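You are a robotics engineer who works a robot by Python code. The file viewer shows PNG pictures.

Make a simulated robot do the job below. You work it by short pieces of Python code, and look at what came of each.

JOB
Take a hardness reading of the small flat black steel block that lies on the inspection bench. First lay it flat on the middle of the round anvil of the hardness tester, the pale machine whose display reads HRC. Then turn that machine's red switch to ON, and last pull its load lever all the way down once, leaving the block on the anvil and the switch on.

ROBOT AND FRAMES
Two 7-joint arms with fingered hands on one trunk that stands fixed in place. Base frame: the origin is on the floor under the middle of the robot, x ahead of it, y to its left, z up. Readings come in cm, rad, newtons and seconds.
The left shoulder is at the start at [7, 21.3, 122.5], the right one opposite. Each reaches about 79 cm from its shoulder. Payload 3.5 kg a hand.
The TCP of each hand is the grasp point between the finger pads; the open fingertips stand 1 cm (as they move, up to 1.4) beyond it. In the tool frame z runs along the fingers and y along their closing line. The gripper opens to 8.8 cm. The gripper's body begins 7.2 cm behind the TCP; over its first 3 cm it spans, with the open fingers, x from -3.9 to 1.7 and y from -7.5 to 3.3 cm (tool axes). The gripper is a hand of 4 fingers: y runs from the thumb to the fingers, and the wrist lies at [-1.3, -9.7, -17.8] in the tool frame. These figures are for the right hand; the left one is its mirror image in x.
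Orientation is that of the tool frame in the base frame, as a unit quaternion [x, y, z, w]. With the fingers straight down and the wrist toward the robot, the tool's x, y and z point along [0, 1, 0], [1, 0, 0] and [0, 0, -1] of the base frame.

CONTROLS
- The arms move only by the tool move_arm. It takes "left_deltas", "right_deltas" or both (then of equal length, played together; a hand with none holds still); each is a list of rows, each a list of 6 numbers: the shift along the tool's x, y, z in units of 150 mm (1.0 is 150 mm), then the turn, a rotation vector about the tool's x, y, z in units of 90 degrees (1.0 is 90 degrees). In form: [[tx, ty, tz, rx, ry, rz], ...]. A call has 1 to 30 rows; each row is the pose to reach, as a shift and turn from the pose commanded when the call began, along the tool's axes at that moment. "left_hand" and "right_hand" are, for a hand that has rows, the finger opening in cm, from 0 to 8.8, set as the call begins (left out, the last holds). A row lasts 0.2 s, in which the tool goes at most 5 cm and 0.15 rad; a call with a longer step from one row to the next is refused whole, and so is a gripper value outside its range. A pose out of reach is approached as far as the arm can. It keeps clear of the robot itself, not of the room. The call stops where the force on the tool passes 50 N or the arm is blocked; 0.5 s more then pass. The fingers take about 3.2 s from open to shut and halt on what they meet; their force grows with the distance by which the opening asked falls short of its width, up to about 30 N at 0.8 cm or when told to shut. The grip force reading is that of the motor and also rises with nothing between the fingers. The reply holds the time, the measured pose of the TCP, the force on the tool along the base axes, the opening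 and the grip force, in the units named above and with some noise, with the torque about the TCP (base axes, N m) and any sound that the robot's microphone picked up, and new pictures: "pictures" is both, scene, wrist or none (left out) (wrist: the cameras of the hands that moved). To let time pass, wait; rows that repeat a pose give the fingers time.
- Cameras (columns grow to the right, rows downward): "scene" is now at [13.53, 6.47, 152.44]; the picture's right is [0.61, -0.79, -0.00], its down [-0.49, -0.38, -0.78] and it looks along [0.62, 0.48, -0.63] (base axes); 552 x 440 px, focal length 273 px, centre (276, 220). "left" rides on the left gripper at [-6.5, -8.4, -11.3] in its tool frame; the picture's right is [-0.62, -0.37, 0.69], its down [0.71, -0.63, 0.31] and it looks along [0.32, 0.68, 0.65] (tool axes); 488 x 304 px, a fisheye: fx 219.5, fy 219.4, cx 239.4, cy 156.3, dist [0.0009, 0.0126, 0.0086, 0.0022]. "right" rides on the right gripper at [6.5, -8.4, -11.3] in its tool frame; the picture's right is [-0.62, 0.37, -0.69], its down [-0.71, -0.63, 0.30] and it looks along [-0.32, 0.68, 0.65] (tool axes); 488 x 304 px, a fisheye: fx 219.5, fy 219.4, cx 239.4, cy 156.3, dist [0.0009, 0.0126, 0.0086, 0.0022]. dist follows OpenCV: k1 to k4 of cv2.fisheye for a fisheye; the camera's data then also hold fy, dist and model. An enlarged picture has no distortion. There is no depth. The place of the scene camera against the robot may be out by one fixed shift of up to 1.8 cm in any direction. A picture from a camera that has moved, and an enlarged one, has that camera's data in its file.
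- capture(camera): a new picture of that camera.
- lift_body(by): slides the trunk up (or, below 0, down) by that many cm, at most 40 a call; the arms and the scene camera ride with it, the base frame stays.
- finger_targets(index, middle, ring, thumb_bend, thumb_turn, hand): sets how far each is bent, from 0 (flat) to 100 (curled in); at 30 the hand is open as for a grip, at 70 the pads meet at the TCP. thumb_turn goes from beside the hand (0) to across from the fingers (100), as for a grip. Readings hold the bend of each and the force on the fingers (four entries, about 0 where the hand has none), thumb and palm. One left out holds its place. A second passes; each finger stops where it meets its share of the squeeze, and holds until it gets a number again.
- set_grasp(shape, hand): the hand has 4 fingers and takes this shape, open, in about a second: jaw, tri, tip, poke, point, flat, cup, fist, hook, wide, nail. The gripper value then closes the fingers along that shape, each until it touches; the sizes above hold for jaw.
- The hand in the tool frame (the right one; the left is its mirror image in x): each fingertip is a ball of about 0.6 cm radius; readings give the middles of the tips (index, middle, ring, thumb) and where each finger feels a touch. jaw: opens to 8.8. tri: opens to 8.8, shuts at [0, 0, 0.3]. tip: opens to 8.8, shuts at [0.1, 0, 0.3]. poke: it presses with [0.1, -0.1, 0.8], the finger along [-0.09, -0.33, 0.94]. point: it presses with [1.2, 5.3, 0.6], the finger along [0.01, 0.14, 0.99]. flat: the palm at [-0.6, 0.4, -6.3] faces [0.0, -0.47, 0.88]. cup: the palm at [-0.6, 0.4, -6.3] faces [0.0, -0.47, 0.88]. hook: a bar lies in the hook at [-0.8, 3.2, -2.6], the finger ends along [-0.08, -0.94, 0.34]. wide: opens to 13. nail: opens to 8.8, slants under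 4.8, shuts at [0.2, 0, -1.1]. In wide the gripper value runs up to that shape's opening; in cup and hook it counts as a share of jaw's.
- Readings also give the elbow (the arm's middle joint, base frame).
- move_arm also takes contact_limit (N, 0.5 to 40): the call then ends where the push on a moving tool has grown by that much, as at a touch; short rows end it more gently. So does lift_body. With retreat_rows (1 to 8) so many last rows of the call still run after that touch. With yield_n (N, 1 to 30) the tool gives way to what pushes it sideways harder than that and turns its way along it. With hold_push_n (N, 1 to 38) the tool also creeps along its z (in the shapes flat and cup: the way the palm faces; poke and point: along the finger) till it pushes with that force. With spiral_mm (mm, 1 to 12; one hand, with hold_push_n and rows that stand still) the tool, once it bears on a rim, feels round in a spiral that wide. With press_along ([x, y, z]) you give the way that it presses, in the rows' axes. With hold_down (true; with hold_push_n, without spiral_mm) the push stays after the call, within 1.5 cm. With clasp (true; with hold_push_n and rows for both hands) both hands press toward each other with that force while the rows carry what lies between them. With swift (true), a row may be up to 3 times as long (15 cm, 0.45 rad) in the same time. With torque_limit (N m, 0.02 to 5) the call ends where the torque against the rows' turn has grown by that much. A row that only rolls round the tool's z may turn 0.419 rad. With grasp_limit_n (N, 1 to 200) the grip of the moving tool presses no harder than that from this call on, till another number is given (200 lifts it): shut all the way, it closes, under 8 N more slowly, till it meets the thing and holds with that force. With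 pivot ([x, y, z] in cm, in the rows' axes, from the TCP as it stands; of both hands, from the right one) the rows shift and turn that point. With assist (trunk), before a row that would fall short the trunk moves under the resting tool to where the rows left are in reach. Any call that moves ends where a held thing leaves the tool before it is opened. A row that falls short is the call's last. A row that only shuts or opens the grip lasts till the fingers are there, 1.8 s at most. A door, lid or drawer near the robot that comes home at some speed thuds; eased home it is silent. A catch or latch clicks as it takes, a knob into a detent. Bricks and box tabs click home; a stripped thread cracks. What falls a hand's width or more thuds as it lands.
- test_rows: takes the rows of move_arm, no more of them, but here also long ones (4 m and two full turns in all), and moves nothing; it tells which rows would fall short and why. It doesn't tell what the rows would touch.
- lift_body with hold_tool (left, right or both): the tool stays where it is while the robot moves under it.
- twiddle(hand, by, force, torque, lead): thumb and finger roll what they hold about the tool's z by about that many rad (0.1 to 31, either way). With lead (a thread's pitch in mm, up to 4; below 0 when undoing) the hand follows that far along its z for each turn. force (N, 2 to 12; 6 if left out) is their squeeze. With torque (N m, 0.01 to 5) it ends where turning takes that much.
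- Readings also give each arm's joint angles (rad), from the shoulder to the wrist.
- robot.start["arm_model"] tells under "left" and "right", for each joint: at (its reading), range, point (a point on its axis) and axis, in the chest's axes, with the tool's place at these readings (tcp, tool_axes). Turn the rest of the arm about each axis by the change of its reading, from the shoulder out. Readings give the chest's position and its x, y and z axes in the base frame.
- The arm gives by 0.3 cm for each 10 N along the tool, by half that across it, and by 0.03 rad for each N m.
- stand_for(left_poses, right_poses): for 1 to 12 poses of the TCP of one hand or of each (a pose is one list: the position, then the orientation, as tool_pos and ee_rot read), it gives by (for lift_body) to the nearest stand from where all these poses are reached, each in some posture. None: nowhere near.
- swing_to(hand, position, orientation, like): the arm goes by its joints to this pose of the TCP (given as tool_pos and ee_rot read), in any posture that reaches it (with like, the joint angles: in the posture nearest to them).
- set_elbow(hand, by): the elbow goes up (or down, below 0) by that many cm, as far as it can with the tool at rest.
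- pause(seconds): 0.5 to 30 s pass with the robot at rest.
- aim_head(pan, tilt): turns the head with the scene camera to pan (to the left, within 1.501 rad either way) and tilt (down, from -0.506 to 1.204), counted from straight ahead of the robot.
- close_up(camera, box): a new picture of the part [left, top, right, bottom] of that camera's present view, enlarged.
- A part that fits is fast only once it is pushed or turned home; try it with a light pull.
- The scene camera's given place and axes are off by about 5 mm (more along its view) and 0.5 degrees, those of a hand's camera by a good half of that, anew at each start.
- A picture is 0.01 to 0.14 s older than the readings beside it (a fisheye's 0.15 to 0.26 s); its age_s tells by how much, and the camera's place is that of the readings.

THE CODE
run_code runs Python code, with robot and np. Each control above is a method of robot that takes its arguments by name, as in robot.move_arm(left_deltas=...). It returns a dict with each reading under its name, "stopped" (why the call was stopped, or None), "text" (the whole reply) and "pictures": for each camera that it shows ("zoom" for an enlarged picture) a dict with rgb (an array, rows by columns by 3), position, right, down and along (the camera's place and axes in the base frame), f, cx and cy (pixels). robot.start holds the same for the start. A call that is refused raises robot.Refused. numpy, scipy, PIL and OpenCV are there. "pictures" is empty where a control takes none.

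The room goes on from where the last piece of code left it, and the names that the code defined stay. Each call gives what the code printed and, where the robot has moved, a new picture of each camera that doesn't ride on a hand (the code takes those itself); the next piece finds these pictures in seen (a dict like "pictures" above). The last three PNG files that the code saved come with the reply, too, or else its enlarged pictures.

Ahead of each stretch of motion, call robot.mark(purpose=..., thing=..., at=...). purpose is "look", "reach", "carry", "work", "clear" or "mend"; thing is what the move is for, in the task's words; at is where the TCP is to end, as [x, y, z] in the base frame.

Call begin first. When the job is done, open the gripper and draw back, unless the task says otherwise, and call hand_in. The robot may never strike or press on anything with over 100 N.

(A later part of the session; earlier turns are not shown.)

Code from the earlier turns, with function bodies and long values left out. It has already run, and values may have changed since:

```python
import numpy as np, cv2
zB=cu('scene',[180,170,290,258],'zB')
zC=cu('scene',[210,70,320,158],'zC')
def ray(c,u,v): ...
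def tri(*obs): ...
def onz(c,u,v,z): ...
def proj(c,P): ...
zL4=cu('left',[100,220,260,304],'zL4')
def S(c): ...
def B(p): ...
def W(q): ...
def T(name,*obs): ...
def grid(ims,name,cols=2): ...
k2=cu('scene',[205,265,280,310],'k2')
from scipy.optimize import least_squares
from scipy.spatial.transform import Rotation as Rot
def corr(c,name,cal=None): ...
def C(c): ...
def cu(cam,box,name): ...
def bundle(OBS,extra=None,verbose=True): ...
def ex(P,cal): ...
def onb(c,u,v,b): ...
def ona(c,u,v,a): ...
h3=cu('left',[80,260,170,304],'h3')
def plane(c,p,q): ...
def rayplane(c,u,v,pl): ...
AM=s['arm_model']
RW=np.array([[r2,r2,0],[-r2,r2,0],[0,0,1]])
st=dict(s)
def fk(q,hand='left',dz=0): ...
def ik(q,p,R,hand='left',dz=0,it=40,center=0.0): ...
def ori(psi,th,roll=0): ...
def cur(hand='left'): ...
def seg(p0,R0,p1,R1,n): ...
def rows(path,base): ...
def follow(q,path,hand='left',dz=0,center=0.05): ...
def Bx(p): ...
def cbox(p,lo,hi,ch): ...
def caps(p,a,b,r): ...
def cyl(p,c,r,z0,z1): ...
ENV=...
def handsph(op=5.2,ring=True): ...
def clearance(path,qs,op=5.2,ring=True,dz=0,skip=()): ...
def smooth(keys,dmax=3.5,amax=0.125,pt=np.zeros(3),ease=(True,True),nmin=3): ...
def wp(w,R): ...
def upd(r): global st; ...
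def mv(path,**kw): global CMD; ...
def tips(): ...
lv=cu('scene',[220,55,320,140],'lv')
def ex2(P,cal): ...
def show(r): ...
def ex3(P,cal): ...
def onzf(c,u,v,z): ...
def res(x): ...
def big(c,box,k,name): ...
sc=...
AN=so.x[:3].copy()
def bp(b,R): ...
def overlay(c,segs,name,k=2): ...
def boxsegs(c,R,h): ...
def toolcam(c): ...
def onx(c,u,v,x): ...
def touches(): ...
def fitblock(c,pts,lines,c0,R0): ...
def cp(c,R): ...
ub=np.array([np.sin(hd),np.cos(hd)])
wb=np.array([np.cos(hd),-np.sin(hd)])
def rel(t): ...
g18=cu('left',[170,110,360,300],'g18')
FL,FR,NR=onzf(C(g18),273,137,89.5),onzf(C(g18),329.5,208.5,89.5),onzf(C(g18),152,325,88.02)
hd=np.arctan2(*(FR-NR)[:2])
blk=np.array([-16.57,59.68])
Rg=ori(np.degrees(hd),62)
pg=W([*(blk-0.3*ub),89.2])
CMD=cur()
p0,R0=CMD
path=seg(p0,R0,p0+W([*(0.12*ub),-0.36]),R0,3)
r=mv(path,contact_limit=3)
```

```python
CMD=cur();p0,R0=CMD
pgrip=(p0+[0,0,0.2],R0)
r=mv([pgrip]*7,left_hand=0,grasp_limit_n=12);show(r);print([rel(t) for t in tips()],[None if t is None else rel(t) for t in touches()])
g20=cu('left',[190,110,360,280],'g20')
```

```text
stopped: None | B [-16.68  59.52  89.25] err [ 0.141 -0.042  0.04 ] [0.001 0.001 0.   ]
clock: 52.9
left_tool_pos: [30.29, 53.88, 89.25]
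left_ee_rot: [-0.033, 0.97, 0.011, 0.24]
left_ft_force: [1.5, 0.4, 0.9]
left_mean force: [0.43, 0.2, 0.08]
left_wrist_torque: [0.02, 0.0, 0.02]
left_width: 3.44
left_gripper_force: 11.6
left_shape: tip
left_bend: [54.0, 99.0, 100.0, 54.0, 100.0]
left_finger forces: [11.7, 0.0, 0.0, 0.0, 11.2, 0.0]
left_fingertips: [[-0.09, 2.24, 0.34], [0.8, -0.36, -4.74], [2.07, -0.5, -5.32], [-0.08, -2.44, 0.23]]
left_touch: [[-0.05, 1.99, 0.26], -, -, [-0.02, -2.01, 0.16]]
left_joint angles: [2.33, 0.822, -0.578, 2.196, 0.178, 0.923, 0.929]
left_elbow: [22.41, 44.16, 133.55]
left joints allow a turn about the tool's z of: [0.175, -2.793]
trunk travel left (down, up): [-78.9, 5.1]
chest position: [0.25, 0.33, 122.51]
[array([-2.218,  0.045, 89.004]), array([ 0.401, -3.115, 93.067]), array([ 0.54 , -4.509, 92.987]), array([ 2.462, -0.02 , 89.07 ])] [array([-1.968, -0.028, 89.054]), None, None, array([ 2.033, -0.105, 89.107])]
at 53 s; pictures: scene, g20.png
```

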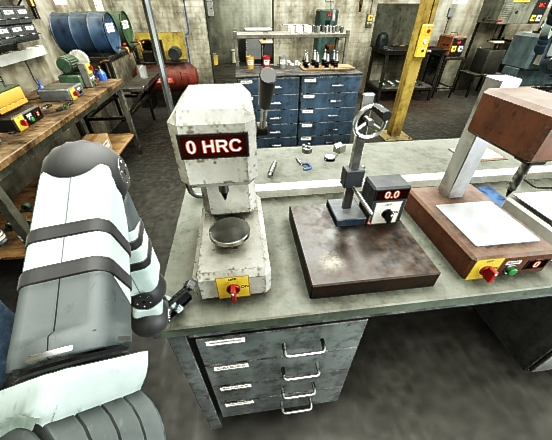

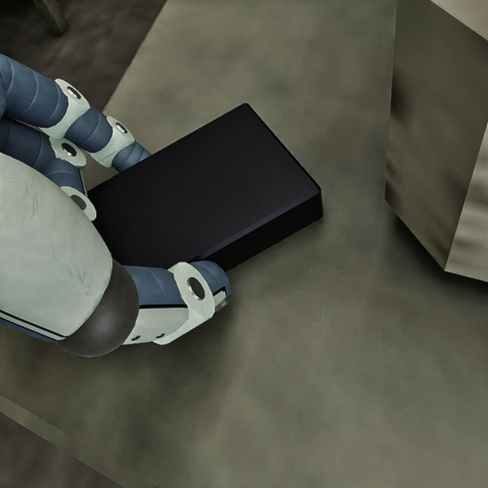

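```python
p0,R0=cur();BT=R0.T@(W([*(blk+0.03*wb),88])-p0);print(BT)
Rb0=RW@Rot.from_euler('z',-hd).as_matrix();Rbt=R0.T@Rb0
ANh=AN+[-0.3,0.17,0]
def yaw(d,R):return Rot.from_euler('z',-d,degrees=True).as_matrix()@R
Rc=CMD[1];Rp=yaw(72-np.degrees(hd),Rc)
lift=[(CMD[0]+W([-0.1*h,0,h]),Rc) for h in [0.3,0.8,1.5,2.2]]
carry=smooth([lift[-1],bp([-16.7,60.5,98.3],yaw(6,Rc)),bp([-13,63.5,103.8],yaw(18,Rc)),bp([-7,67,104.7],yaw(28,Rc)),bp(ANh+[-0.8,-0.8,0.8],Rp)],dmax=2.2,amax=0.1,pt=BT)
o=follow(st['left_joint angles'],lift+carry)
for (p,R),(q,e) in zip(lift+carry,o):
    V=[Bx(p+R@BT+R@Rbt@np.array([i*2,j*4,0])) for i in(-1,0,1) for j in(-1,0,1)]
    print(B(p),q,round(e,3),[round(min(ENV[n](v+[.3,-.17,0]) for v in V),2) for n in('base','anvil')])
_h=handsph
def handsph(op=5.2,ring=True):
    S_=_h(op,bool(ring))
    return S_ if ring is not None else [x if i not in(5,7,18,19) else ((1.5,0.5,-2.5),1.2) for i,x in enumerate(S_)]
print(clearance(lift+carry,[q for q,e in o],3.6,None))
for psi in [65,72,78]:
    po=bp(AN,yaw(psi-np.degrees(hd),Rc));print(psi,clearance([po],[ik(o[-1][0],*po)[0]],3.6,None)['head'])
print(robot.test_rows(left_deltas=rows(lift+carry,CMD))['text'])
```

```text
[ 0.41  -0.013  1.197]
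[-16.85  59.56  89.51] [ 2.327  0.802 -0.583  2.194  0.17   0.905  0.939] 0.0 [np.float64(1.59), np.float64(13.65)]
[-16.9   59.56  90.01] [ 2.334  0.776 -0.604  2.205  0.152  0.897  0.946] 0.0 [np.float64(1.64), np.float64(13.33)]
[-16.97  59.56  90.71] [ 2.348  0.746 -0.632  2.22   0.129  0.885  0.95 ] 0.0 [np.float64(1.71), np.float64(12.89)]
[-17.04  59.56  91.41] [ 2.361  0.715 -0.66   2.234  0.104  0.873  0.952] 0.0 [np.float64(1.78), np.float64(12.48)]
[-17.09  59.61  92.12] [ 2.375  0.685 -0.697  2.246  0.058  0.86   0.932] 0.0 [np.float64(1.81), np.float64(12.06)]
[-17.15  59.73  93.56] [ 2.413  0.639 -0.761  2.268 -0.015  0.831  0.888] 0.0 [np.float64(1.84), np.float64(11.26)]
[-17.14  59.92  95.6 ] [ 2.467  0.577 -0.841  2.294 -0.102  0.782  0.828] 0.0 [np.float64(1.8), np.float64(10.29)]
[-17.04  60.14  97.64] [ 2.515  0.516 -0.914  2.313 -0.186  0.726  0.768] 0.0 [np.float64(1.66), np.float64(9.58)]
[-16.83  60.39  99.66] [ 2.559  0.46  -0.988  2.324 -0.279  0.663  0.689] 0.0 [np.float64(1.45), np.float64(9.19)]
[-16.23  60.92 101.54] [ 2.586  0.405 -1.041  2.319 -0.359  0.592  0.628] 0.0 [np.float64(2.41), np.float64(8.48)]
[-15.28  61.72 103.17] [ 2.594  0.352 -1.07   2.299 -0.421  0.522  0.595] 0.0 [np.float64(3.92), np.float64(7.35)]
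[-14.07  62.7  104.5 ] [ 2.59   0.31  -1.085  2.265 -0.477  0.457  0.572] 0.0 [np.float64(5.25), np.float64(5.83)]
[-12.56  63.84 105.24] [ 2.571  0.29  -1.084  2.217 -0.532  0.407  0.545] 0.0 [np.float64(5.99), np.float64(3.97)]
[-10.83  64.89 105.62] [ 2.541  0.269 -1.067  2.171 -0.568  0.374  0.544] 0.0 [np.float64(6.36), np.float64(2.09)]
[ -9.05  65.88 105.86] [ 2.508  0.246 -1.043  2.127 -0.589  0.351  0.563] 0.0 [np.float64(6.6), np.float64(1.08)]
[ -7.27  66.89 105.95] [ 2.474  0.223 -1.014  2.08  -0.597  0.332  0.597] 0.0 [np.float64(6.7), np.float64(1.17)]
[ -5.51  67.95 105.92] [ 2.438  0.2   -0.982  2.032 -0.59   0.317  0.645] 0.0 [np.float64(6.67), np.float64(1.14)]
[ -3.76  69.02 105.82] [ 2.402  0.178 -0.949  1.981 -0.574  0.303  0.702] 0.0 [np.float64(6.56), np.float64(1.04)]
[ -2.55  69.77 105.67] [ 2.376  0.164 -0.927  1.944 -0.562  0.293  0.741] 0.0 [np.float64(6.42), np.float64(0.89)]
[ -1.94  70.14 105.58] [ 2.361  0.157 -0.919  1.924 -0.56   0.288  0.76 ] 0.0 [np.float64(6.32), np.float64(0.8)]
{'bench': (0.59, 0, 'h0'), 'base': (3.96, 0, 'h0'), 'head': (0.48, 19, 'h14'), 'column': (10.04, 19, 'h8'), 'anvil': (1.13, 19, 'h0'), 'indenter': (2.22, 19, 'h10'), 'switch': (10.07, 0, 'h16'), 'lever': (12.05, 19, 'fore'), 'plate': (23.36, 19, 'h0'), 'gauge': (25.76, 19, 'h16')}
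65 (0.43, 0, 'h16')
72 (0.77, 0, 'h16')
78 (0.51, 0, 'h14')
every row is in reach
left fingertips at the last pose, as now bent (base frame): [[49.4, 52.8, 105.4], [45.4, 51.9, 109.4], [44.1, 52.4, 109.3], [47.2, 48.7, 105.4]]
at 53 s; pictures: scene
```

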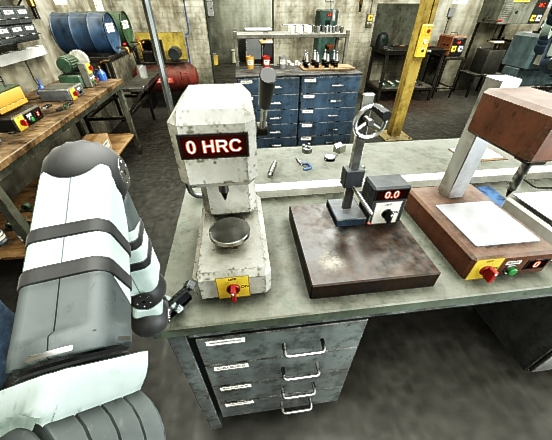

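```python
robot.mark(purpose='carry',thing='black steel block',at=list(map(float,bp(ANh,Rp)[0])))
carry=smooth([lift[-1],bp([-16.7,60.5,98.3],yaw(6,Rc)),bp([-13,63.2,104.0],yaw(18,Rc)),bp([-7.5,66.3,104.9],yaw(27,Rc)),bp(ANh+[-1.8,-2.2,1.1],Rp)],dmax=2.2,amax=0.1,pt=BT)
r=mv(lift);print(st['left_ft_force'],st['left_finger forces'],st['left_fingertips'],st.get('left_touch'))
g21=cu('left',[190,110,360,280],'g21')
def blkmask(c):return c['rgb'].max(2)<38
m0,m1_=blkmask(g20)[90:280,100:340],blkmask(g21)[90:280,100:340];iou=(m0&m1_).sum()/(m0|m1_).sum();print('iou',iou)
ft=st['left_fingertips']
if not r['stopped'] and abs(ft[0][0]-ft[3][0])<0.7 and st['left_gripper_force']>8 and iou>0.8:
    r=mv(carry);show(r);print(tips(),touches())
    g22=cu('left',[170,90,380,300],'g22')
    s22=cu('scene',[160,140,300,290],'s22')
```

```text
stopped: None | B [-16.87  59.41  91.32] err [ 0.171 -0.148 -0.09 ] [0. 0. 0.]
[0.5, 0.1, -3.8] [11.1, 0.0, 0.0, 0.1, 11.1, 0.1] [[-0.09, 2.24, 0.34], [0.83, -0.17, -4.94], [2.12, -0.34, -5.44], [0.1, -2.44, 0.17]] [[0.04, 1.94, 0.35], None, None, [0.15, -1.94, 0.21]]
iou 0.704214814199019
at 54 s; pictures: scene, g21.png
```

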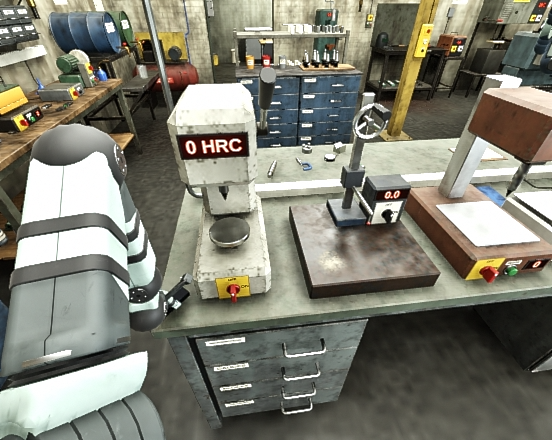

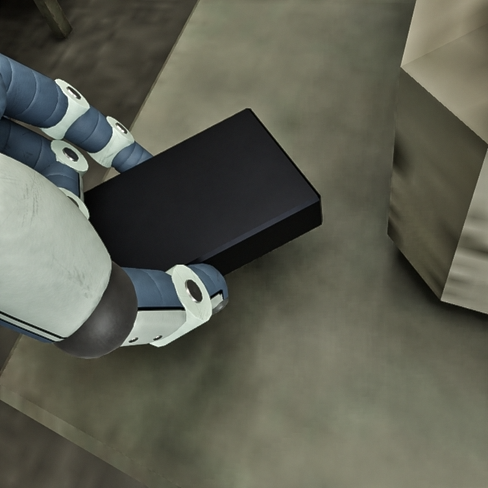

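```python
r=mv(carry);show(r);print(tips(),touches())
g22=cu('left',[170,90,380,300],'g22');overlay(g22,[],'ov')
s22=cu('scene',[160,140,300,290],'s22')
```

```text
stopped: None | B [ -2.88  68.8  105.85] err [ 0.057  0.061 -0.025] [-0.004  0.001  0.009]
clock: 58.2
left_tool_pos: [46.61, 50.69, 105.85]
left_ee_rot: [0.224, 0.945, -0.055, 0.233]
left_ft_force: [0.1, -0.6, -4.2]
left_wrist_torque: [0.02, 0.01, 0.0]
left_width: 3.34
left_gripper_force: 11.5
left_shape: tip
left_bend: [54.0, 100.0, 100.0, 55.0, 100.0]
left_finger forces: [10.5, 0.0, 0.1, 0.1, 10.6, 0.0]
left_fingertips: [[0.0, 2.29, 0.28], [0.83, -0.17, -4.94], [2.12, -0.34, -5.44], [0.03, -2.51, 0.27]]
left_touch: [[-0.02, 2.01, 0.27], -, -, [0.04, -2.09, 0.21]]
left_joint angles: [2.548, 0.274, -0.81, 2.011, -0.377, 0.276, 0.609]
left_elbow: [24.21, 31.53, 144.41]
left joints allow a turn about the tool's z of: [2.094, -3.84]
trunk travel left (down, up): [-78.9, 5.1]
chest position: [0.37, 0.25, 122.57]
[[ -3.482  71.016 105.603]
 [ -5.708  67.685 109.838]
 [ -6.959  67.091 109.681]
 [ -2.002  66.45  105.596]] [array([ -3.381,  70.755, 105.621]), None, None, array([ -2.169,  66.837, 105.645])]
at 58 s; pictures: scene, g22.png, ov.png, s22.png
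```

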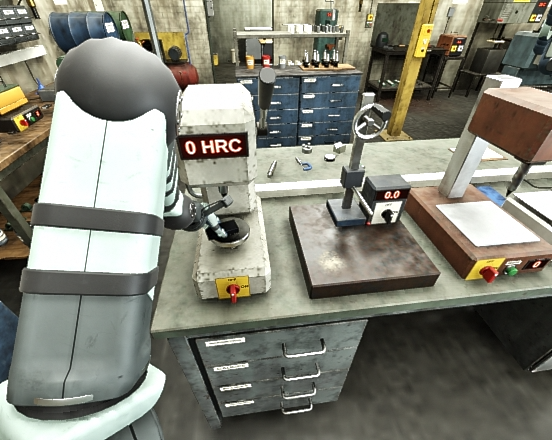

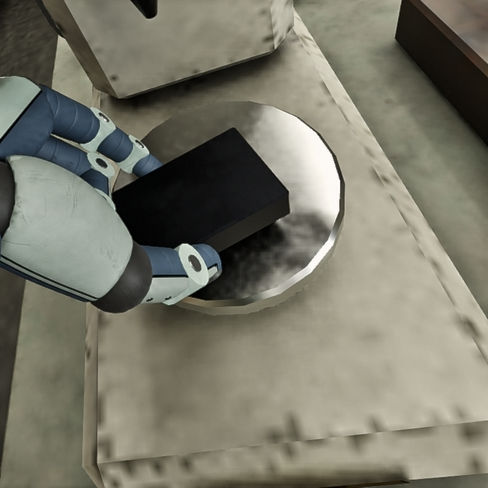

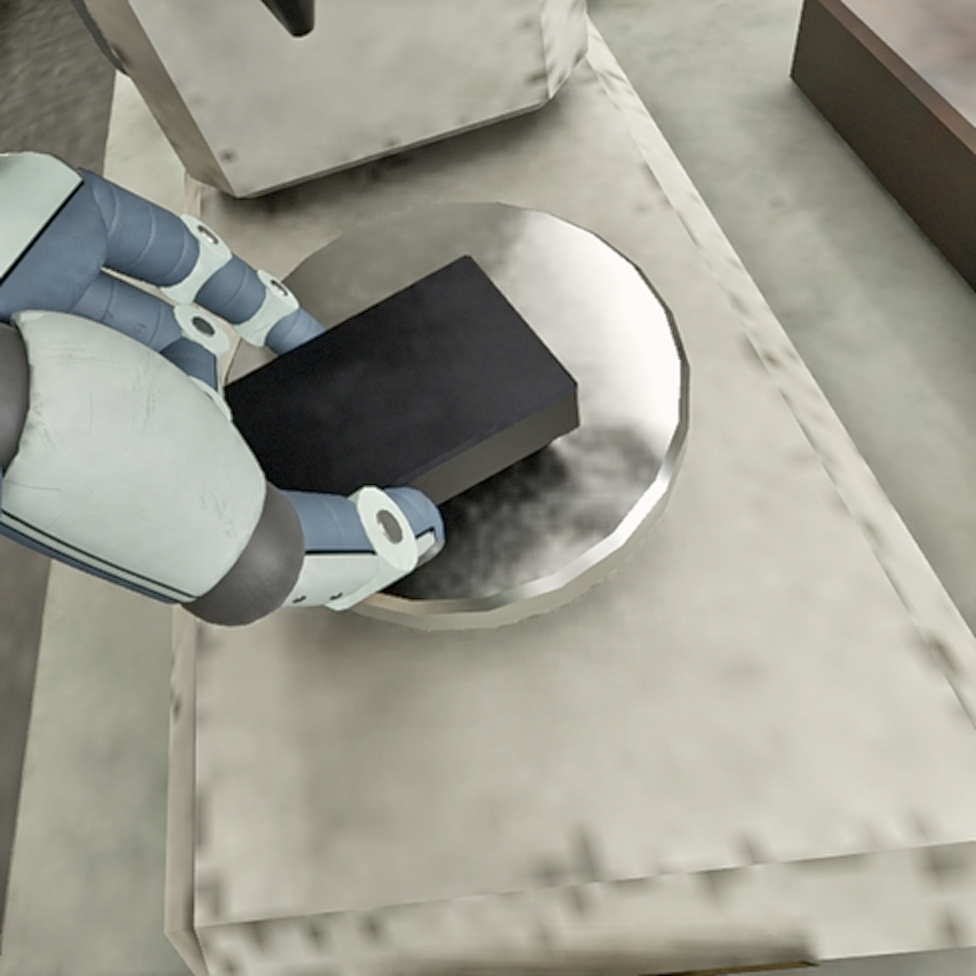

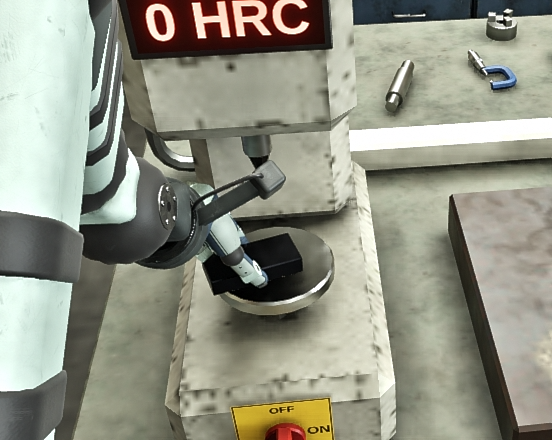

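```python
an=[(u/2,v/2) for u,v in [(497,203),(570,224),(632,265),(668,330),(680,410),(660,475),(610,535),(550,575),(480,597),(420,600),(420,207),(300,265)]]
def res(x):
    r=[np.linalg.norm(onzf(C(zB),u,v,x[2])[:2]-x[:2])-x[3] for u,v in sc]
    r+=[np.linalg.norm(onzf(C(g22),u,v,x[2])[:2]-x[:2])-x[3] for u,v in an]
    return r
so=least_squares(res,[*AN,5.25]);print(so.x,so.fun);AN2=so.x[:3]
T('tip',(C(zB),224,150),(C(g22),150,16))
p1,R1=cur();print('block (hand)',Bx(p1+R1@BT))
bcw,bR=fitblock(g22,[((-1,1,1),(234.5,127)),((1,1,1),(289,192)),((1,1,-1),(290,213))],[((-1,-1,1),(-1,1,1),(113,193)),((1,-1,-1),(1,1,-1),(221,252))],p1+R1@BT+[0,0,.75],R1@Rbt)
zt=Bx(p1+R1@BT)[2]+1.5
FL,FR=onzf(C(g22),234.5,127,zt),onzf(C(g22),289,192,zt);u_=Bx(bR[:,1]);print((FL+FR)/2-3.92*u_)
print([onzf(C(s22),u,v,zt) for u,v in [(292,232),(303,258),(212,281)]])
```

```text
[ -0.749  70.573 103.704   5.176] [-0.011 -0.003 -0.026  0.067  0.108  0.285  0.125  0.167  0.12   0.058  0.021 -0.01  -0.008 -0.065 -0.052 -0.121 -0.193 -0.152 -0.223 -0.106 -0.043 -0.025
  0.024  0.064  0.089 -0.09  -0.003]
tip [ 49.92  51.28 112.41] B [ -0.96  71.56 112.41] [0.15, 0.15]
block (hand) [ -2.698  68.85  104.6  ]
res [-0.804  0.595 -0.145  0.734  1.388 -0.374  0.208  0.887] centre [ -2.602  68.407 105.516] 
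w [ 0.299 -0.954  0.032] u [ 0.954  0.299 -0.008] n [-0.002  0.033  0.999]
[ -2.575  68.508 106.132]
[array([  1.197,  71.843, 106.1  ]), array([  2.117,  68.089, 106.1  ]), array([ -5.508,  66.029, 106.1  ])]
at 58 s; pictures: none, as the robot has not moved
```

```python
p0,R0=CMD
path=smooth([CMD,(p0+W([1.0,1.2,-0.35]),R0),(p0+W([1.65,2.05,-0.65]),R0)],dmax=0.5,ease=(True,False))
path+=seg(*path[-1],p0+W([1.65,2.05,-1.55]),R0,6)
r=mv(path,contact_limit=4.5);show(r);print(tips(),touches())
p1,R1=cur();print('block (hand)',Bx(p1+R1@BT))
g23=cu('left',[170,90,380,300],'g23')
s23=cu('scene',[170,160,280,260],'s23')
```

```text
stopped: stopped in row 13 (left hand): the force on the tool changed by as much as was asked; the commanded pose now lies on the row's line, as far along as the tool got | B [ -1.23  70.63 104.68] err [ 0.061 -0.165  0.355] [-0.001  0.     0.009]
clock: 61.5
left_tool_pos: [49.07, 50.81, 104.68]
left_ee_rot: [0.224, 0.945, -0.054, 0.234]
left_ft_force: [-0.1, 0.4, -2.0]
left_wrist_torque: [-0.01, -0.03, -0.03]
left_width: 3.36
left_gripper_force: 12.3
left_shape: tip
left_bend: [54.0, 100.0, 100.0, 55.0, 100.0]
left_finger forces: [11.2, 0.0, 0.0, 0.0, 11.4, 0.1]
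left_fingertips: [[-0.07, 2.37, 0.3], [0.83, -0.17, -4.94], [2.12, -0.34, -5.44], [-0.04, -2.42, 0.28]]
left_touch: [[-0.11, 2.02, 0.25], -, -, [-0.09, -2.01, 0.35]]
left_joint angles: [2.477, 0.288, -0.749, 1.923, -0.337, 0.267, 0.67]
left_elbow: [25.95, 31.67, 143.17]
left joints allow a turn about the tool's z of: [1.92, -4.014]
trunk travel left (down, up): [-78.9, 5.1]
chest position: [0.34, 0.22, 122.57]
stopped in row 13 (left hand): the force on the tool changed by as much as was asked; the commanded pose now lies on the row's line, as far along as the tool got
[[ -1.786  72.939 104.454]
 [ -4.055  69.497 108.663]
 [ -5.306  68.903 108.504]
 [ -0.311  68.382 104.444]] [array([ -1.664,  72.611, 104.516]), None, None, array([ -0.367,  68.795, 104.407])]
block (hand) [ -1.042  70.678 103.43 ]
at 62 s; pictures: scene, g23.png, s23.png
```

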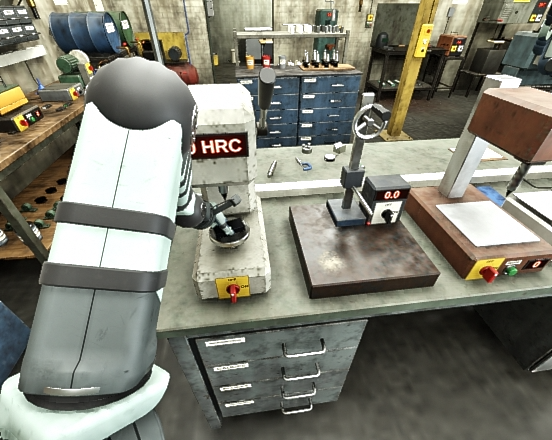

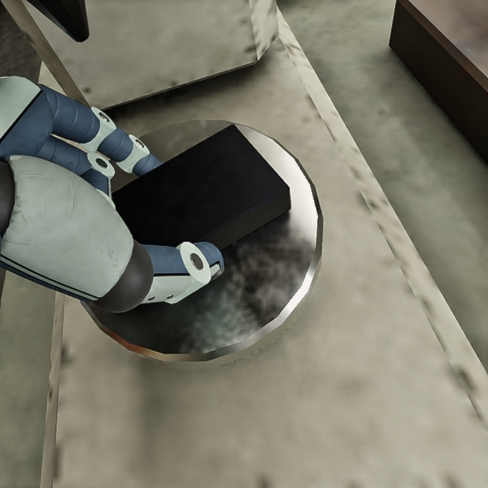

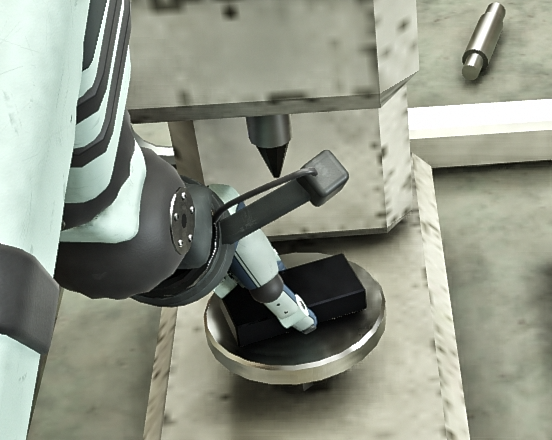

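```python
za=103.45
a_=[onzf(C(s23),u,v,za) for u,v in [(367,308),(240,346)]];f_=onzf(C(s23),344,254,za+1.5);print('block by scene',(f_+a_[1])/2)
def circ(c,pts,z):
    P=np.array([onzf(C(c),u,v,z)[:2] for u,v in pts]);so=least_squares(lambda x:np.linalg.norm(P-x[:2],axis=1)-x[2],[*P.mean(0),5]);return so.x
print('anvil by scene',circ(s23,[(205,318),(385,305),(290,371),(230,356),(360,346),(310,253),(365,272)],za-0.15))
print('anvil by hand',circ(g23,[(222,120),(280,146),(308,180),(317,225),(306,275),(265,326),(200,353),(140,346),(102,323),(170,125)],za))
FL,FR=onzf(C(g23),234,124,za+1.5),onzf(C(g23),290,188,za+1.5);print('block by hand',(FL+FR)/2-3.92*u_)
print('bar front',[onb(C(k2),u,v,56.5) for u,v in [(191,258),(212,257),(199,328),(222,327)]])
print('bar sides',[onb(C(k2),u,v,56.75) for u,v in [(184,258),(220,255)]])
print('bar root',[onzf(C(k2),u,v,95.35) for u,v in [(187,206),(211,204)]])
pl=plane(C(h3),(292,333),(228,420))
hub=T('hub',(C(zC),284,293),(C(zL4),137,339))
print('rod',B(rayplane(C(lv),236,380,pl)),B(rayplane(C(lv),247,255,pl)),B(rayplane(C(lv),263,100,pl)))
for a in [9.0,9.2,9.4]:print(a,ona(C(lv),236,380,a),ona(C(lv),247,255,a),ona(C(lv),263,100,a))
print('dia',np.linalg.norm(onb(C(lv),217,102,59)-onb(C(lv),311,102,59)),np.linalg.norm(onb(C(lv),215,250,66)-onb(C(lv),281,250,66)))
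```

```text
block by scene [ -0.699  70.694 104.2  ]
anvil by scene [-0.682 70.808  5.395]
anvil by hand [-0.815 70.828  5.232]
block by hand [ -0.858  70.643 104.983]
bar front [array([-0.94, 56.5 , 95.21]), array([-0.25, 56.5 , 95.15]), array([-1.07, 56.5 , 91.29]), array([-0.28, 56.5 , 91.2 ])]
bar sides [array([-1.2 , 56.75, 94.92]), array([-0.01, 56.75, 94.88])]
bar root [array([-1.071, 58.557, 95.35 ]), array([-0.258, 58.541, 95.35 ])]
hub [ 61.61  46.75 127.94] B [ 10.51  76.62 127.94] [0.09, 0.09]
rod [  9.32  76.11 128.3 ] [  9.01  64.81 136.76] [  8.84  56.28 143.11]
9.0 [  9.    71.65 129.95] [  9.    64.64 136.8 ] [  9.    57.96 142.79]
9.2 [  9.2   74.41 128.93] [  9.2   67.07 136.12] [  9.2   60.06 142.4 ]
9.4 [  9.4   77.17 127.91] [  9.4   69.49 135.43] [  9.4   62.16 142.  ]
dia 2.6904646438858846 2.3110603626906854
at 62 s; pictures: none, as the robot has not moved
```

```python
ENV['lever']=lambda p:caps(p,[9.2,76.6,127.9],[9,56.5,143],1.4)
ENV['block']=lambda p:cbox(Rot.from_euler('z',72,degrees=True).apply(p-[-1.0,70.7,0]),[-2,-4,103.45],[2,4,104.95],0)
SW=np.array([-0.85,57.6,93.05]);bdir=W([0,1,0])
def turnsw(pose,deg):
    Rr=Rot.from_rotvec(bdir*np.radians(deg)).as_matrix();c=W(SW)
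    return (c+Rr@(pose[0]-c),Rr@pose[1])
PZ=np.array([0,0,0.3])
def tp(b,R):return (W(b)-R@PZ,R)
p0,R0=CMD
back=(p0+W([-4.3,-1.5,1.3]),R0)
for nm,Rs,mid in [('a0',ori(0,0),ori(45,40)),('a15',ori(12,15),ori(45,45)),('a30',ori(12,30),ori(45,50)),('b',ori(0,0,-179),ori(55,35,-70)),('b20',ori(0,20,-179),ori(55,45,-70)),('b+',ori(0,10,179),ori(40,45,70))]:
    g=tp(SW,Rs);pre=(g[0]-bdir*3.5,Rs)
    path=smooth([CMD,back,(W([-6,60,103]),mid),pre],dmax=3,amax=0.14)
    n=len(path)
    path+=seg(*pre,*g,2)+[turnsw(g,d) for d in range(10,101,10)]
    o=follow(st['left_joint angles'],path)
    print(nm,n,'err',round(max(e for q,e in o),3),o[n+1][0],o[-1][0]);print('  ',{k:v for k,v in clearance(path,[q for q,e in o],1.5,None).items() if v[0]<3})
    print('  ',robot.test_rows(left_deltas=rows(path[1::2],CMD))['text'].split('\n')[0])
```

```text
a0 16 err 0.631 [ 1.375 -0.242 -0.022  1.642  1.446 -0.08   2.982] [ 0.387 -0.381 -1.38   1.456  1.446 -0.523  2.127]
   {'bench': (0.25, 26, 'h2'), 'base': (1.62, 27, 'h4'), 'head': (0.54, 1, 'h14'), 'anvil': (0.57, 0, 'h0'), 'indenter': (2.55, 0, 'h10'), 'switch': (-1.37, 25, 'h0'), 'block': (-0.85, 0, 'h0')}
   left hand would fall short: row 4, 5, 6, 7, 8, 9, 10, 11, 12, 13, 14 (row 4: joint 4 at its end (1 is at the shoulder); short by 0.5 cm and 0.035 rad; the last pose is in reach with the trunk moved by -20.0 cm; with assist the robot looks for a place from which the rows are in reach)
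a15 14 err 0.564 [ 1.534 -0.143  0.065  1.976  1.446  0.245  2.982] [ 0.806 -0.381 -0.855  1.614  1.446 -0.322  1.93 ]
   {'bench': (1.04, 25, 'h2'), 'base': (1.21, 15, 'h4'), 'head': (0.51, 1, 'h14'), 'anvil': (0.57, 0, 'h0'), 'indenter': (2.53, 0, 'h10'), 'switch': (-1.37, 23, 'h0'), 'block': (-0.85, 0, 'h0')}
   left hand would fall short: row 5, 6, 7, 8, 9, 10, 11, 12, 13 (row 5: joint 4, 7 at its end (1 is at the shoulder); short by 1.9 cm and 0.122 rad; the last pose is in reach with the trunk moved by -50.0 cm; with assist the robot looks for a place from which the rows are in reach)
a30 13 err 0.318 [1.737 0.044 0.205 2.076 1.446 0.319 2.982] [ 0.814 -0.381 -0.91   1.418  1.446 -0.531  1.572]
   {'bench': (0.77, 24, 'h2'), 'base': (1.09, 14, 'h4'), 'head': (0.49, 1, 'h14'), 'anvil': (0.58, 0, 'h0'), 'indenter': (2.53, 0, 'h10'), 'switch': (-1.39, 22, 'h4'), 'block': (-0.85, 0, 'h0')}
   left hand would fall short: row 6, 7, 11, 12 (row 6: joint 5, 7 at its end (1 is at the shoulder); short by 3.7 cm and 0.157 rad; the last pose is in reach with the trunk moved by -60.0 cm; with assist the robot looks for a place from which the rows are in reach)
b 32 err 0.86 [ 2.523  2.112 -0.426  2.063 -1.009  0.089  2.267] [ 2.947  2.546 -0.358  2.148 -1.446  0.828 -1.066]
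   {'bench': (0.1, 43, 'h9'), 'base': (1.62, 43, 'h4'), 'head': (0.77, 1, 'h14'), 'anvil': (0.54, 0, 'h0'), 'indenter': (2.58, 0, 'h10'), 'switch': (-1.38, 39, 'h4'), 'block': (-0.89, 0, 'h0')}
   left hand would fall short: row 14, 15, 16, 17, 18, 19, 20, 22 (row 14: joint 2, 4, 5 at its end (1 is at the shoulder); short by 0.6 cm and 2.112 rad; another posture of the arm reaches the last pose; with assist the robot looks for a place from which the rows are in reach)
b20 33 err 0.434 [ 2.417  1.697 -0.423  2.23  -1.008  0.449  2.714] [ 2.947  2.526 -0.206  2.09   0.853  1.987  2.068]
   {'bench': (-0.21, 44, 'h9'), 'base': (1.61, 34, 'h0'), 'head': (0.37, 12, 'h16'), 'anvil': (0.54, 0, 'h0'), 'indenter': (2.58, 0, 'h10'), 'switch': (-1.36, 40, 'h4'), 'block': (-0.89, 0, 'h0')}
   left hand would fall short: row 14, 15, 16, 17, 18, 19, 20, 21, 22 (row 14: joint 5, 7 at its end (1 is at the shoulder); short by 0.3 cm and 0.995 rad; another posture of the arm reaches the last pose; with assist the robot looks for a place from which the rows are in reach)
b+ 23 err 3.122 [ 2.947  1.8   -1.087  2.174 -1.293  0.354 -2.982] [-0.117  0.406  2.546  2.227  0.66   1.987 -2.982]
   {'bench': (0.0, 34, 'h9'), 'base': (1.62, 24, 'h0'), 'head': (0.63, 1, 'h14'), 'anvil': (0.56, 0, 'h0'), 'indenter': (2.58, 0, 'h10'), 'switch': (-1.39, 34, 'h0'), 'block': (-0.87, 0, 'h0')}
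   left hand would fall short: row 6, 7, 8, 9, 10, 11, 12, 13, 14, 15, 16, 17 (row 6: joint 1, 5 at its end (1 is at the shoulder); short by 1.9 cm and 0.279 rad; another posture of the arm reaches the last pose; with assist the robot looks for a place from which the rows are in reach)
at 62 s; pictures: scene
```

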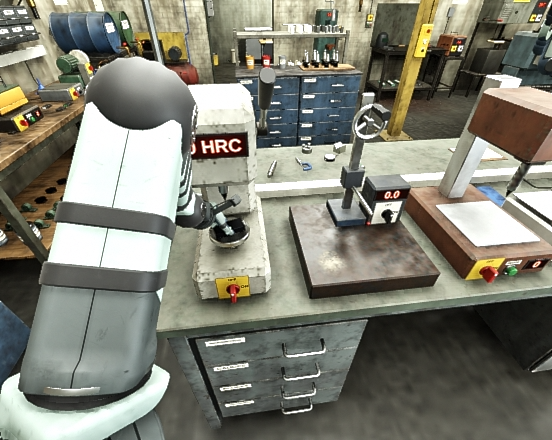

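```python
import time
_m=AM['left'];_P=np.array(_m['point']);_A=np.array(_m['axis']);_A/=np.linalg.norm(_A,axis=1)[:,None];_at=np.array(_m['at']);RG=np.array(_m['range'])
_K=np.array([[[0,-a[2],a[1]],[a[2],0,-a[0]],[-a[1],a[0],0]] for a in _A]);CH=np.array([0.45,0.25,122.45])
def fkb(Q):
    n=len(Q);R=np.tile(np.eye(3),(n,1,1));t=np.zeros((n,3));P=[];A=[]
    for i in range(7):
        P.append(R@_P[i]+t);A.append(R@_A[i]);d=(Q[:,i]-_at[i])[:,None,None]
        Ri=np.eye(3)+np.sin(d)*_K[i]+(1-np.cos(d))*(_K[i]@_K[i])
        t=t+np.einsum('nij,nj->ni',R,_P[i]-Ri@_P[i]);R=R@Ri
    return R@np.array(_m['tcp'])+t+CH,R@np.array(_m['tool_axes']).T,np.stack(P,1)+CH,np.stack(A,1)
def ikb(Q,p,R,it=25,cen=0.15):
    Q=Q.copy()
    for k in range(it):
        t,Rt,P,A=fkb(Q)
        e=np.c_[(p-t)/30,Rot.from_matrix(R@Rt.transpose(0,2,1)).as_rotvec()]
        J=np.concatenate([np.cross(A,t[:,None]-P)/30,A],2).transpose(0,2,1)
        Ji=J.transpose(0,2,1)@np.linalg.inv(J@J.transpose(0,2,1)+1e-4*np.eye(6))
        g=np.exp(-(RG[:,1]-Q)/0.25)-np.exp(-(Q-RG[:,0])/0.25)
        dq=np.einsum('nij,nj->ni',Ji,e)-np.einsum('nij,nj->ni',np.eye(7)-Ji@J,g)*cen*(k<it-4)
        Q=Q+dq*np.minimum(1,0.3/np.maximum(1e-9,abs(dq).max(1)))[:,None]
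    return Q,np.linalg.norm(e,axis=1),np.minimum(RG[:,1]-Q,Q-RG[:,0]).min(1)
cands=[(psi,th,ro,dz) for psi in(0,10,20,30) for th in(0,15,30,45) for ro in(0,-20) for dz in(0,-10,-20,-30,-40)]
cands+=[(psi,th,ro,dz) for psi in(0,-10,-20,-30) for th in(0,15,30,45) for ro in(-179,-160) for dz in(0,-10,-20,-30,-40)]
t0=time.time()
paths=[]
for psi,th,ro,dz in cands:
    Rs=Rot.from_rotvec(bdir*np.radians(ro if ro>-90 else ro+179)).as_matrix()@ori(psi,th,0 if ro>-90 else -179)
    g=tp(SW,Rs)
    pa=seg(*back,*turnsw(g,0),12) if ro>-90 else seg(*back,*turnsw(g,90),8)+[turnsw(g,d) for d in(70,45,20,0)]
    pa=[(p-np.array([0,0,dz])*min(1,(k+1)/8),R) for k,(p,R) in enumerate(pa+[turnsw(g,d) for d in range(10,101,10)])]
    paths.append(pa)
Q=np.tile(st['left_joint angles'],(len(cands),1));M=[];QQ=[]
for k in range(22):
    Q,e,mg=ikb(Q,np.array([p[k][0] for p in paths]),np.array([p[k][1] for p in paths]),it=14);M.append(np.where(e<0.01,mg,-9));QQ.append(Q)
M=np.array(M);sc_=M[11:].min(0)
for i in np.argsort(-sc_)[:50]:print(cands[i],round(sc_[i],2),round(M[:11,i].min(),2),QQ[11][i].round(2),QQ[-1][i].round(2))
print(time.time()-t0)
print('dz=0');
for i in [i for i in np.argsort(-sc_) if cands[i][3]==0][:14]:print(cands[i],round(sc_[i],2),round(M[:11,i].min(),2),QQ[11][i].round(2),QQ[-1][i].round(2))
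```

```text
(-10, 45, -179, 0) 0.19 0.17 [ 2.48  1.05 -0.54  2.31 -0.73  0.73 -2.47] [ 1.68 -0.19  0.03  1.64  1.18 -0.19 -1.55]
(-20, 45, -179, 0) 0.14 0.15 [ 2.27  0.82 -0.44  2.33 -0.79  0.98 -2.19] [ 1.58 -0.26 -0.04  1.59  1.25 -0.17 -1.41]
(-30, 45, -179, 0) 0.08 0.1 [ 2.18  0.33 -0.32  2.35 -0.05  1.16 -0.99] [ 1.45 -0.32 -0.14  1.51  1.31 -0.2  -1.28]
(-10, 45, -179, -10) 0.05 0.07 [ 2.81  0.6  -0.77  2.47 -0.63  0.6  -2.09] [ 2.02 -0.19  0.08  1.9   1.17 -0.22 -1.61]
(-10, 45, -179, -20) 0.04 -0.21 [ 2.92  0.09 -0.95  2.48 -0.76  0.29 -1.73] [ 2.34 -0.19  0.1   2.03  1.17 -0.31 -1.79]
(-20, 45, -179, -10) 0.02 0.06 [ 2.89  0.68 -0.54  2.5  -0.15  0.8  -1.73] [ 1.92 -0.25  0.04  1.89  1.25 -0.17 -1.44]
(-30, 45, -179, -10) 0.01 0.09 [ 2.78  0.67 -0.18  2.5   0.51  0.88 -1.07] [ 1.81 -0.32 -0.03  1.85  1.32 -0.16 -1.28]
(30, 45, -20, -10) -0.04 -0.0 [ 2.36 -0.07 -0.39  2.54  0.34  0.83  2.33] [ 1.76 -0.44 -0.14  1.96  1.44 -0.25  1.53]
(30, 45, -20, 0) -0.05 0.17 [ 1.93  0.25 -0.02  2.33  1.05  0.99  2.76] [ 1.38 -0.45 -0.3   1.62  1.42 -0.33  1.52]
(-20, 0, -179, 0) -0.05 -0.2 [-0.26  0.83  2.39  2.06 -1.39  0.33  1.91] [-0.19  0.47  2.6   2.03 -1.52  0.58 -0.22]
(30, 0, -20, 0) -0.07 -0.22 [-0.24  0.48  2.6   1.89 -1.52  0.3  -1.06] [-0.27  0.57  2.58  1.99 -1.51  0.17 -2.81]
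(30, 45, -20, -20) -0.07 -0.03 [ 2.77 -0.26 -0.62  2.58 -0.05  0.47  1.93] [ 2.13 -0.43 -0.04  2.17  1.43 -0.2   1.4 ]
(-20, 0, -160, 0) -0.08 -0.13 [-0.24  0.83  2.39  2.09 -1.38  0.45  1.56] [-0.18  0.38  2.64  1.98 -1.55  0.5  -0.6 ]
(20, 45, -20, -20) -0.09 0.02 [ 2.84 -0.2  -0.39  2.52  0.27  0.24  2.19] [ 1.97 -0.49 -0.15  2.09  1.49 -0.3   1.51]
(20, 30, -20, -20) -0.1 -0.07 [ 2.68 -0.17 -0.16  2.61  0.7   0.49  2.76] [ 1.97 -0.49 -0.12  2.3   1.5  -0.09  1.88]
(20, 45, -20, -10) -0.1 0.03 [ 2.43 -0.01 -0.21  2.49  0.57  0.56  2.51] [ 1.6  -0.5  -0.27  1.84  1.48 -0.38  1.59]
(20, 45, -20, 0) -0.1 0.19 [2.   0.19 0.   2.31 0.95 0.74 2.76] [ 1.2  -0.5  -0.52  1.45  1.44 -0.52  1.54]
(20, 15, -20, -30) -0.1 -0.08 [ 2.92 -0.23 -0.05  2.62  0.86  0.34  2.87] [ 2.31 -0.49 -0.14  2.6   1.49  0.27  2.04]
(-20, 45, -179, -20) -0.1 -0.13 [ 3.07  0.17 -0.66  2.51 -0.26  0.42 -1.43] [ 2.26 -0.24  0.09  2.06  1.24 -0.22 -1.6 ]
(30, 30, 0, -30) -0.11 -0.1 [ 3.07 -0.34 -0.31  2.56  0.43  0.25  1.99] [ 2.42 -0.45 -0.03  2.45  1.47  0.12  1.25]
(30, 30, -20, -30) -0.11 -0.11 [ 2.99 -0.46 -0.66  2.6  -0.08  0.39  2.06] [ 2.59 -0.36  0.05  2.44  1.38  0.09  1.39]
(20, 45, -20, -30) -0.11 -0.11 [ 3.05 -0.46 -0.62  2.4  -0.04 -0.16  2.  ] [ 2.34 -0.48 -0.09  2.2   1.48 -0.21  1.29]
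(30, 30, 0, -10) -0.11 -0.01 [ 2.02 -0.2  -0.1   2.51  1.2   0.66  3.11] [ 1.59 -0.51 -0.25  2.08  1.51 -0.08  1.62]
(30, 30, 0, -20) -0.11 -0.09 [ 2.6  -0.18 -0.13  2.63  0.86  0.56  2.55] [ 1.98 -0.5  -0.12  2.34  1.51  0.01  1.54]
(30, 45, -20, -30) -0.12 -0.13 [ 2.94 -0.52 -0.88  2.47 -0.34  0.02  1.79] [ 2.49 -0.41  0.    2.24  1.42 -0.15  1.11]
(30, 45, 0, -20) -0.12 0.02 [ 2.82 -0.14 -0.2   2.52  0.59  0.25  1.99] [ 1.9  -0.52 -0.19  2.11  1.52 -0.21  1.21]
(20, 30, -20, -30) -0.12 -0.1 [ 3.09 -0.36 -0.35  2.53  0.32  0.14  2.31] [ 2.39 -0.46 -0.04  2.41  1.47  0.01  1.62]
(-30, 0, -179, 0) -0.12 -0.11 [ 2.87  2.61 -0.53  2.03 -1.31  0.28  1.69] [ 2.91  2.69 -0.54  1.91 -1.42  0.36 -0.05]
(30, 45, 0, -30) -0.12 -0.09 [ 3.09 -0.39 -0.42  2.41  0.26 -0.1   1.7 ] [ 2.28 -0.5  -0.11  2.24  1.51 -0.1   1.01]
(10, 30, -20, -30) -0.12 -0.12 [ 3.09 -0.24 -0.15  2.44  0.61 -0.1   2.43] [ 2.2  -0.52 -0.16  2.35  1.53 -0.09  1.78]
(30, 45, 0, 0) -0.13 0.2 [ 1.92  0.03 -0.01  2.28  1.08  0.62  2.63] [ 1.1  -0.53 -0.63  1.44  1.45 -0.48  1.19]
(0, 45, -20, 0) -0.13 0.25 [2.1  0.22 0.1  2.19 0.93 0.28 2.77] [ 0.66 -0.49 -1.42  1.1   1.27 -1.22  1.54]
(0, 45, 0, 0) -0.13 0.27 [ 1.96  0.02  0.13  2.01  1.09 -0.03  2.68] [ 0.34 -0.33 -1.97  1.03  1.09 -1.46  1.36]
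(30, 45, 0, -10) -0.13 0.04 [ 2.36 -0.03 -0.09  2.48  0.86  0.51  2.38] [ 1.52 -0.53 -0.34  1.84  1.51 -0.31  1.27]
(10, 45, -20, -30) -0.13 -0.07 [ 3.07 -0.39 -0.45  2.31  0.19 -0.35  2.13] [ 2.17 -0.53 -0.21  2.13  1.53 -0.29  1.42]
(-30, 0, -160, 0) -0.13 -0.13 [ 2.89  2.62 -0.54  2.01 -1.32  0.32  1.36] [ 2.9   2.7  -0.52  1.89 -1.44  0.34 -0.38]
(-20, 15, -179, 0) -0.13 -0.26 [-0.22  0.99  2.36  2.22 -1.38  0.64  2.07] [-0.06  0.22  2.7   1.88 -1.6   0.44 -0.27]
(20, 30, 0, -30) -0.13 -0.1 [ 3.04 -0.18 -0.04  2.49  0.84  0.04  2.19] [ 2.19 -0.54 -0.17  2.44  1.54  0.07  1.52]
(10, 45, -20, -20) -0.14 0.09 [ 2.86 -0.13 -0.24  2.44  0.47  0.    2.34] [ 1.81 -0.54 -0.29  1.98  1.52 -0.41  1.59]
(10, 30, -20, -20) -0.14 -0.0 [ 2.72 -0.08 -0.01  2.52  0.85  0.2   2.79] [ 1.8  -0.54 -0.25  2.18  1.54 -0.22  1.96]
(10, 45, -20, 0) -0.14 0.21 [2.06 0.2  0.05 2.26 0.93 0.5  2.76] [ 0.95 -0.54 -0.89  1.27  1.4  -0.81  1.54]
(10, 45, 0, 0) -0.14 0.25 [1.96 0.02 0.1  2.12 1.09 0.18 2.67] [ 0.54 -0.5  -1.52  1.17  1.25 -1.09  1.29]
(-10, 30, -179, 0) -0.14 -0.07 [-0.06  1.53  2.12  2.31 -0.97  0.76  2.92] [ 0.7   0.96  1.76  1.93 -0.12  2.11  2.03]
(0, 30, 0, 0) -0.14 0.08 [ 1.79 -0.08  0.13  1.97  1.27  0.02  2.99] [ 0.35 -0.46 -1.71  1.25  1.18 -1.07  1.65]
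(20, 0, -20, -40) -0.14 -0.22 [ 3.1  -0.23  0.02  2.52  1.04  0.22  2.88] [ 2.79 -0.4  -0.24  2.65  1.33  0.76  1.77]
(-20, 15, -160, 0) -0.14 -0.21 [-0.18  0.85  2.44  2.22 -1.41  0.76  1.57] [-0.05  0.19  2.7   1.77 -1.61  0.31 -0.5 ]
(10, 30, -20, -10) -0.14 0.04 [ 2.24 -0.01  0.06  2.44  1.08  0.4   3.14] [ 1.42 -0.55 -0.41  1.88  1.52 -0.34  1.97]
(30, 30, -20, -20) -0.15 -0.11 [ 2.56 -0.31 -0.44  2.66  0.35  0.82  2.58] [ 2.15 -0.42 -0.02  2.38  1.44  0.04  1.74]
(10, 45, -20, -10) -0.15 0.09 [ 2.48  0.04 -0.1   2.43  0.69  0.31  2.59] [ 1.43 -0.55 -0.47  1.7   1.5  -0.54  1.62]
(20, 30, 0, 0) -0.15 -0.05 [ 1.71 -0.1   0.04  2.17  1.33  0.43  3.14] [ 0.98 -0.55 -0.71  1.54  1.47 -0.38  1.58]
0.772191047668457
dz=0
(-10, 45, -179, 0) 0.19 0.17 [ 2.48  1.05 -0.54  2.31 -0.73  0.73 -2.47] [ 1.68 -0.19  0.03  1.64  1.18 -0.19 -1.55]
(-20, 45, -179, 0) 0.14 0.15 [ 2.27  0.82 -0.44  2.33 -0.79  0.98 -2.19] [ 1.58 -0.26 -0.04  1.59  1.25 -0.17 -1.41]
(-30, 45, -179, 0) 0.08 0.1 [ 2.18  0.33 -0.32  2.35 -0.05  1.16 -0.99] [ 1.45 -0.32 -0.14  1.51  1.31 -0.2  -1.28]
(30, 45, -20, 0) -0.05 0.17 [ 1.93  0.25 -0.02  2.33  1.05  0.99  2.76] [ 1.38 -0.45 -0.3   1.62  1.42 -0.33  1.52]
(-20, 0, -179, 0) -0.05 -0.2 [-0.26  0.83  2.39  2.06 -1.39  0.33  1.91] [-0.19  0.47  2.6   2.03 -1.52  0.58 -0.22]
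(30, 0, -20, 0) -0.07 -0.22 [-0.24  0.48  2.6   1.89 -1.52  0.3  -1.06] [-0.27  0.57  2.58  1.99 -1.51  0.17 -2.81]
(-20, 0, -160, 0) -0.08 -0.13 [-0.24  0.83  2.39  2.09 -1.38  0.45  1.56] [-0.18  0.38  2.64  1.98 -1.55  0.5  -0.6 ]
(20, 45, -20, 0) -0.1 0.19 [2.   0.19 0.   2.31 0.95 0.74 2.76] [ 1.2  -0.5  -0.52  1.45  1.44 -0.52  1.54]
(-30, 0, -179, 0) -0.12 -0.11 [ 2.87  2.61 -0.53  2.03 -1.31  0.28  1.69] [ 2.91  2.69 -0.54  1.91 -1.42  0.36 -0.05]
(30, 45, 0, 0) -0.13 0.2 [ 1.92  0.03 -0.01  2.28  1.08  0.62  2.63] [ 1.1  -0.53 -0.63  1.44  1.45 -0.48  1.19]
(0, 45, -20, 0) -0.13 0.25 [2.1  0.22 0.1  2.19 0.93 0.28 2.77] [ 0.66 -0.49 -1.42  1.1   1.27 -1.22  1.54]
(0, 45, 0, 0) -0.13 0.27 [ 1.96  0.02  0.13  2.01  1.09 -0.03  2.68] [ 0.34 -0.33 -1.97  1.03  1.09 -1.46  1.36]
(-30, 0, -160, 0) -0.13 -0.13 [ 2.89  2.62 -0.54  2.01 -1.32  0.32  1.36] [ 2.9   2.7  -0.52  1.89 -1.44  0.34 -0.38]
(-20, 15, -179, 0) -0.13 -0.26 [-0.22  0.99  2.36  2.22 -1.38  0.64  2.07] [-0.06  0.22  2.7   1.88 -1.6   0.44 -0.27]
at 62 s; pictures: none, as the robot has not moved
```

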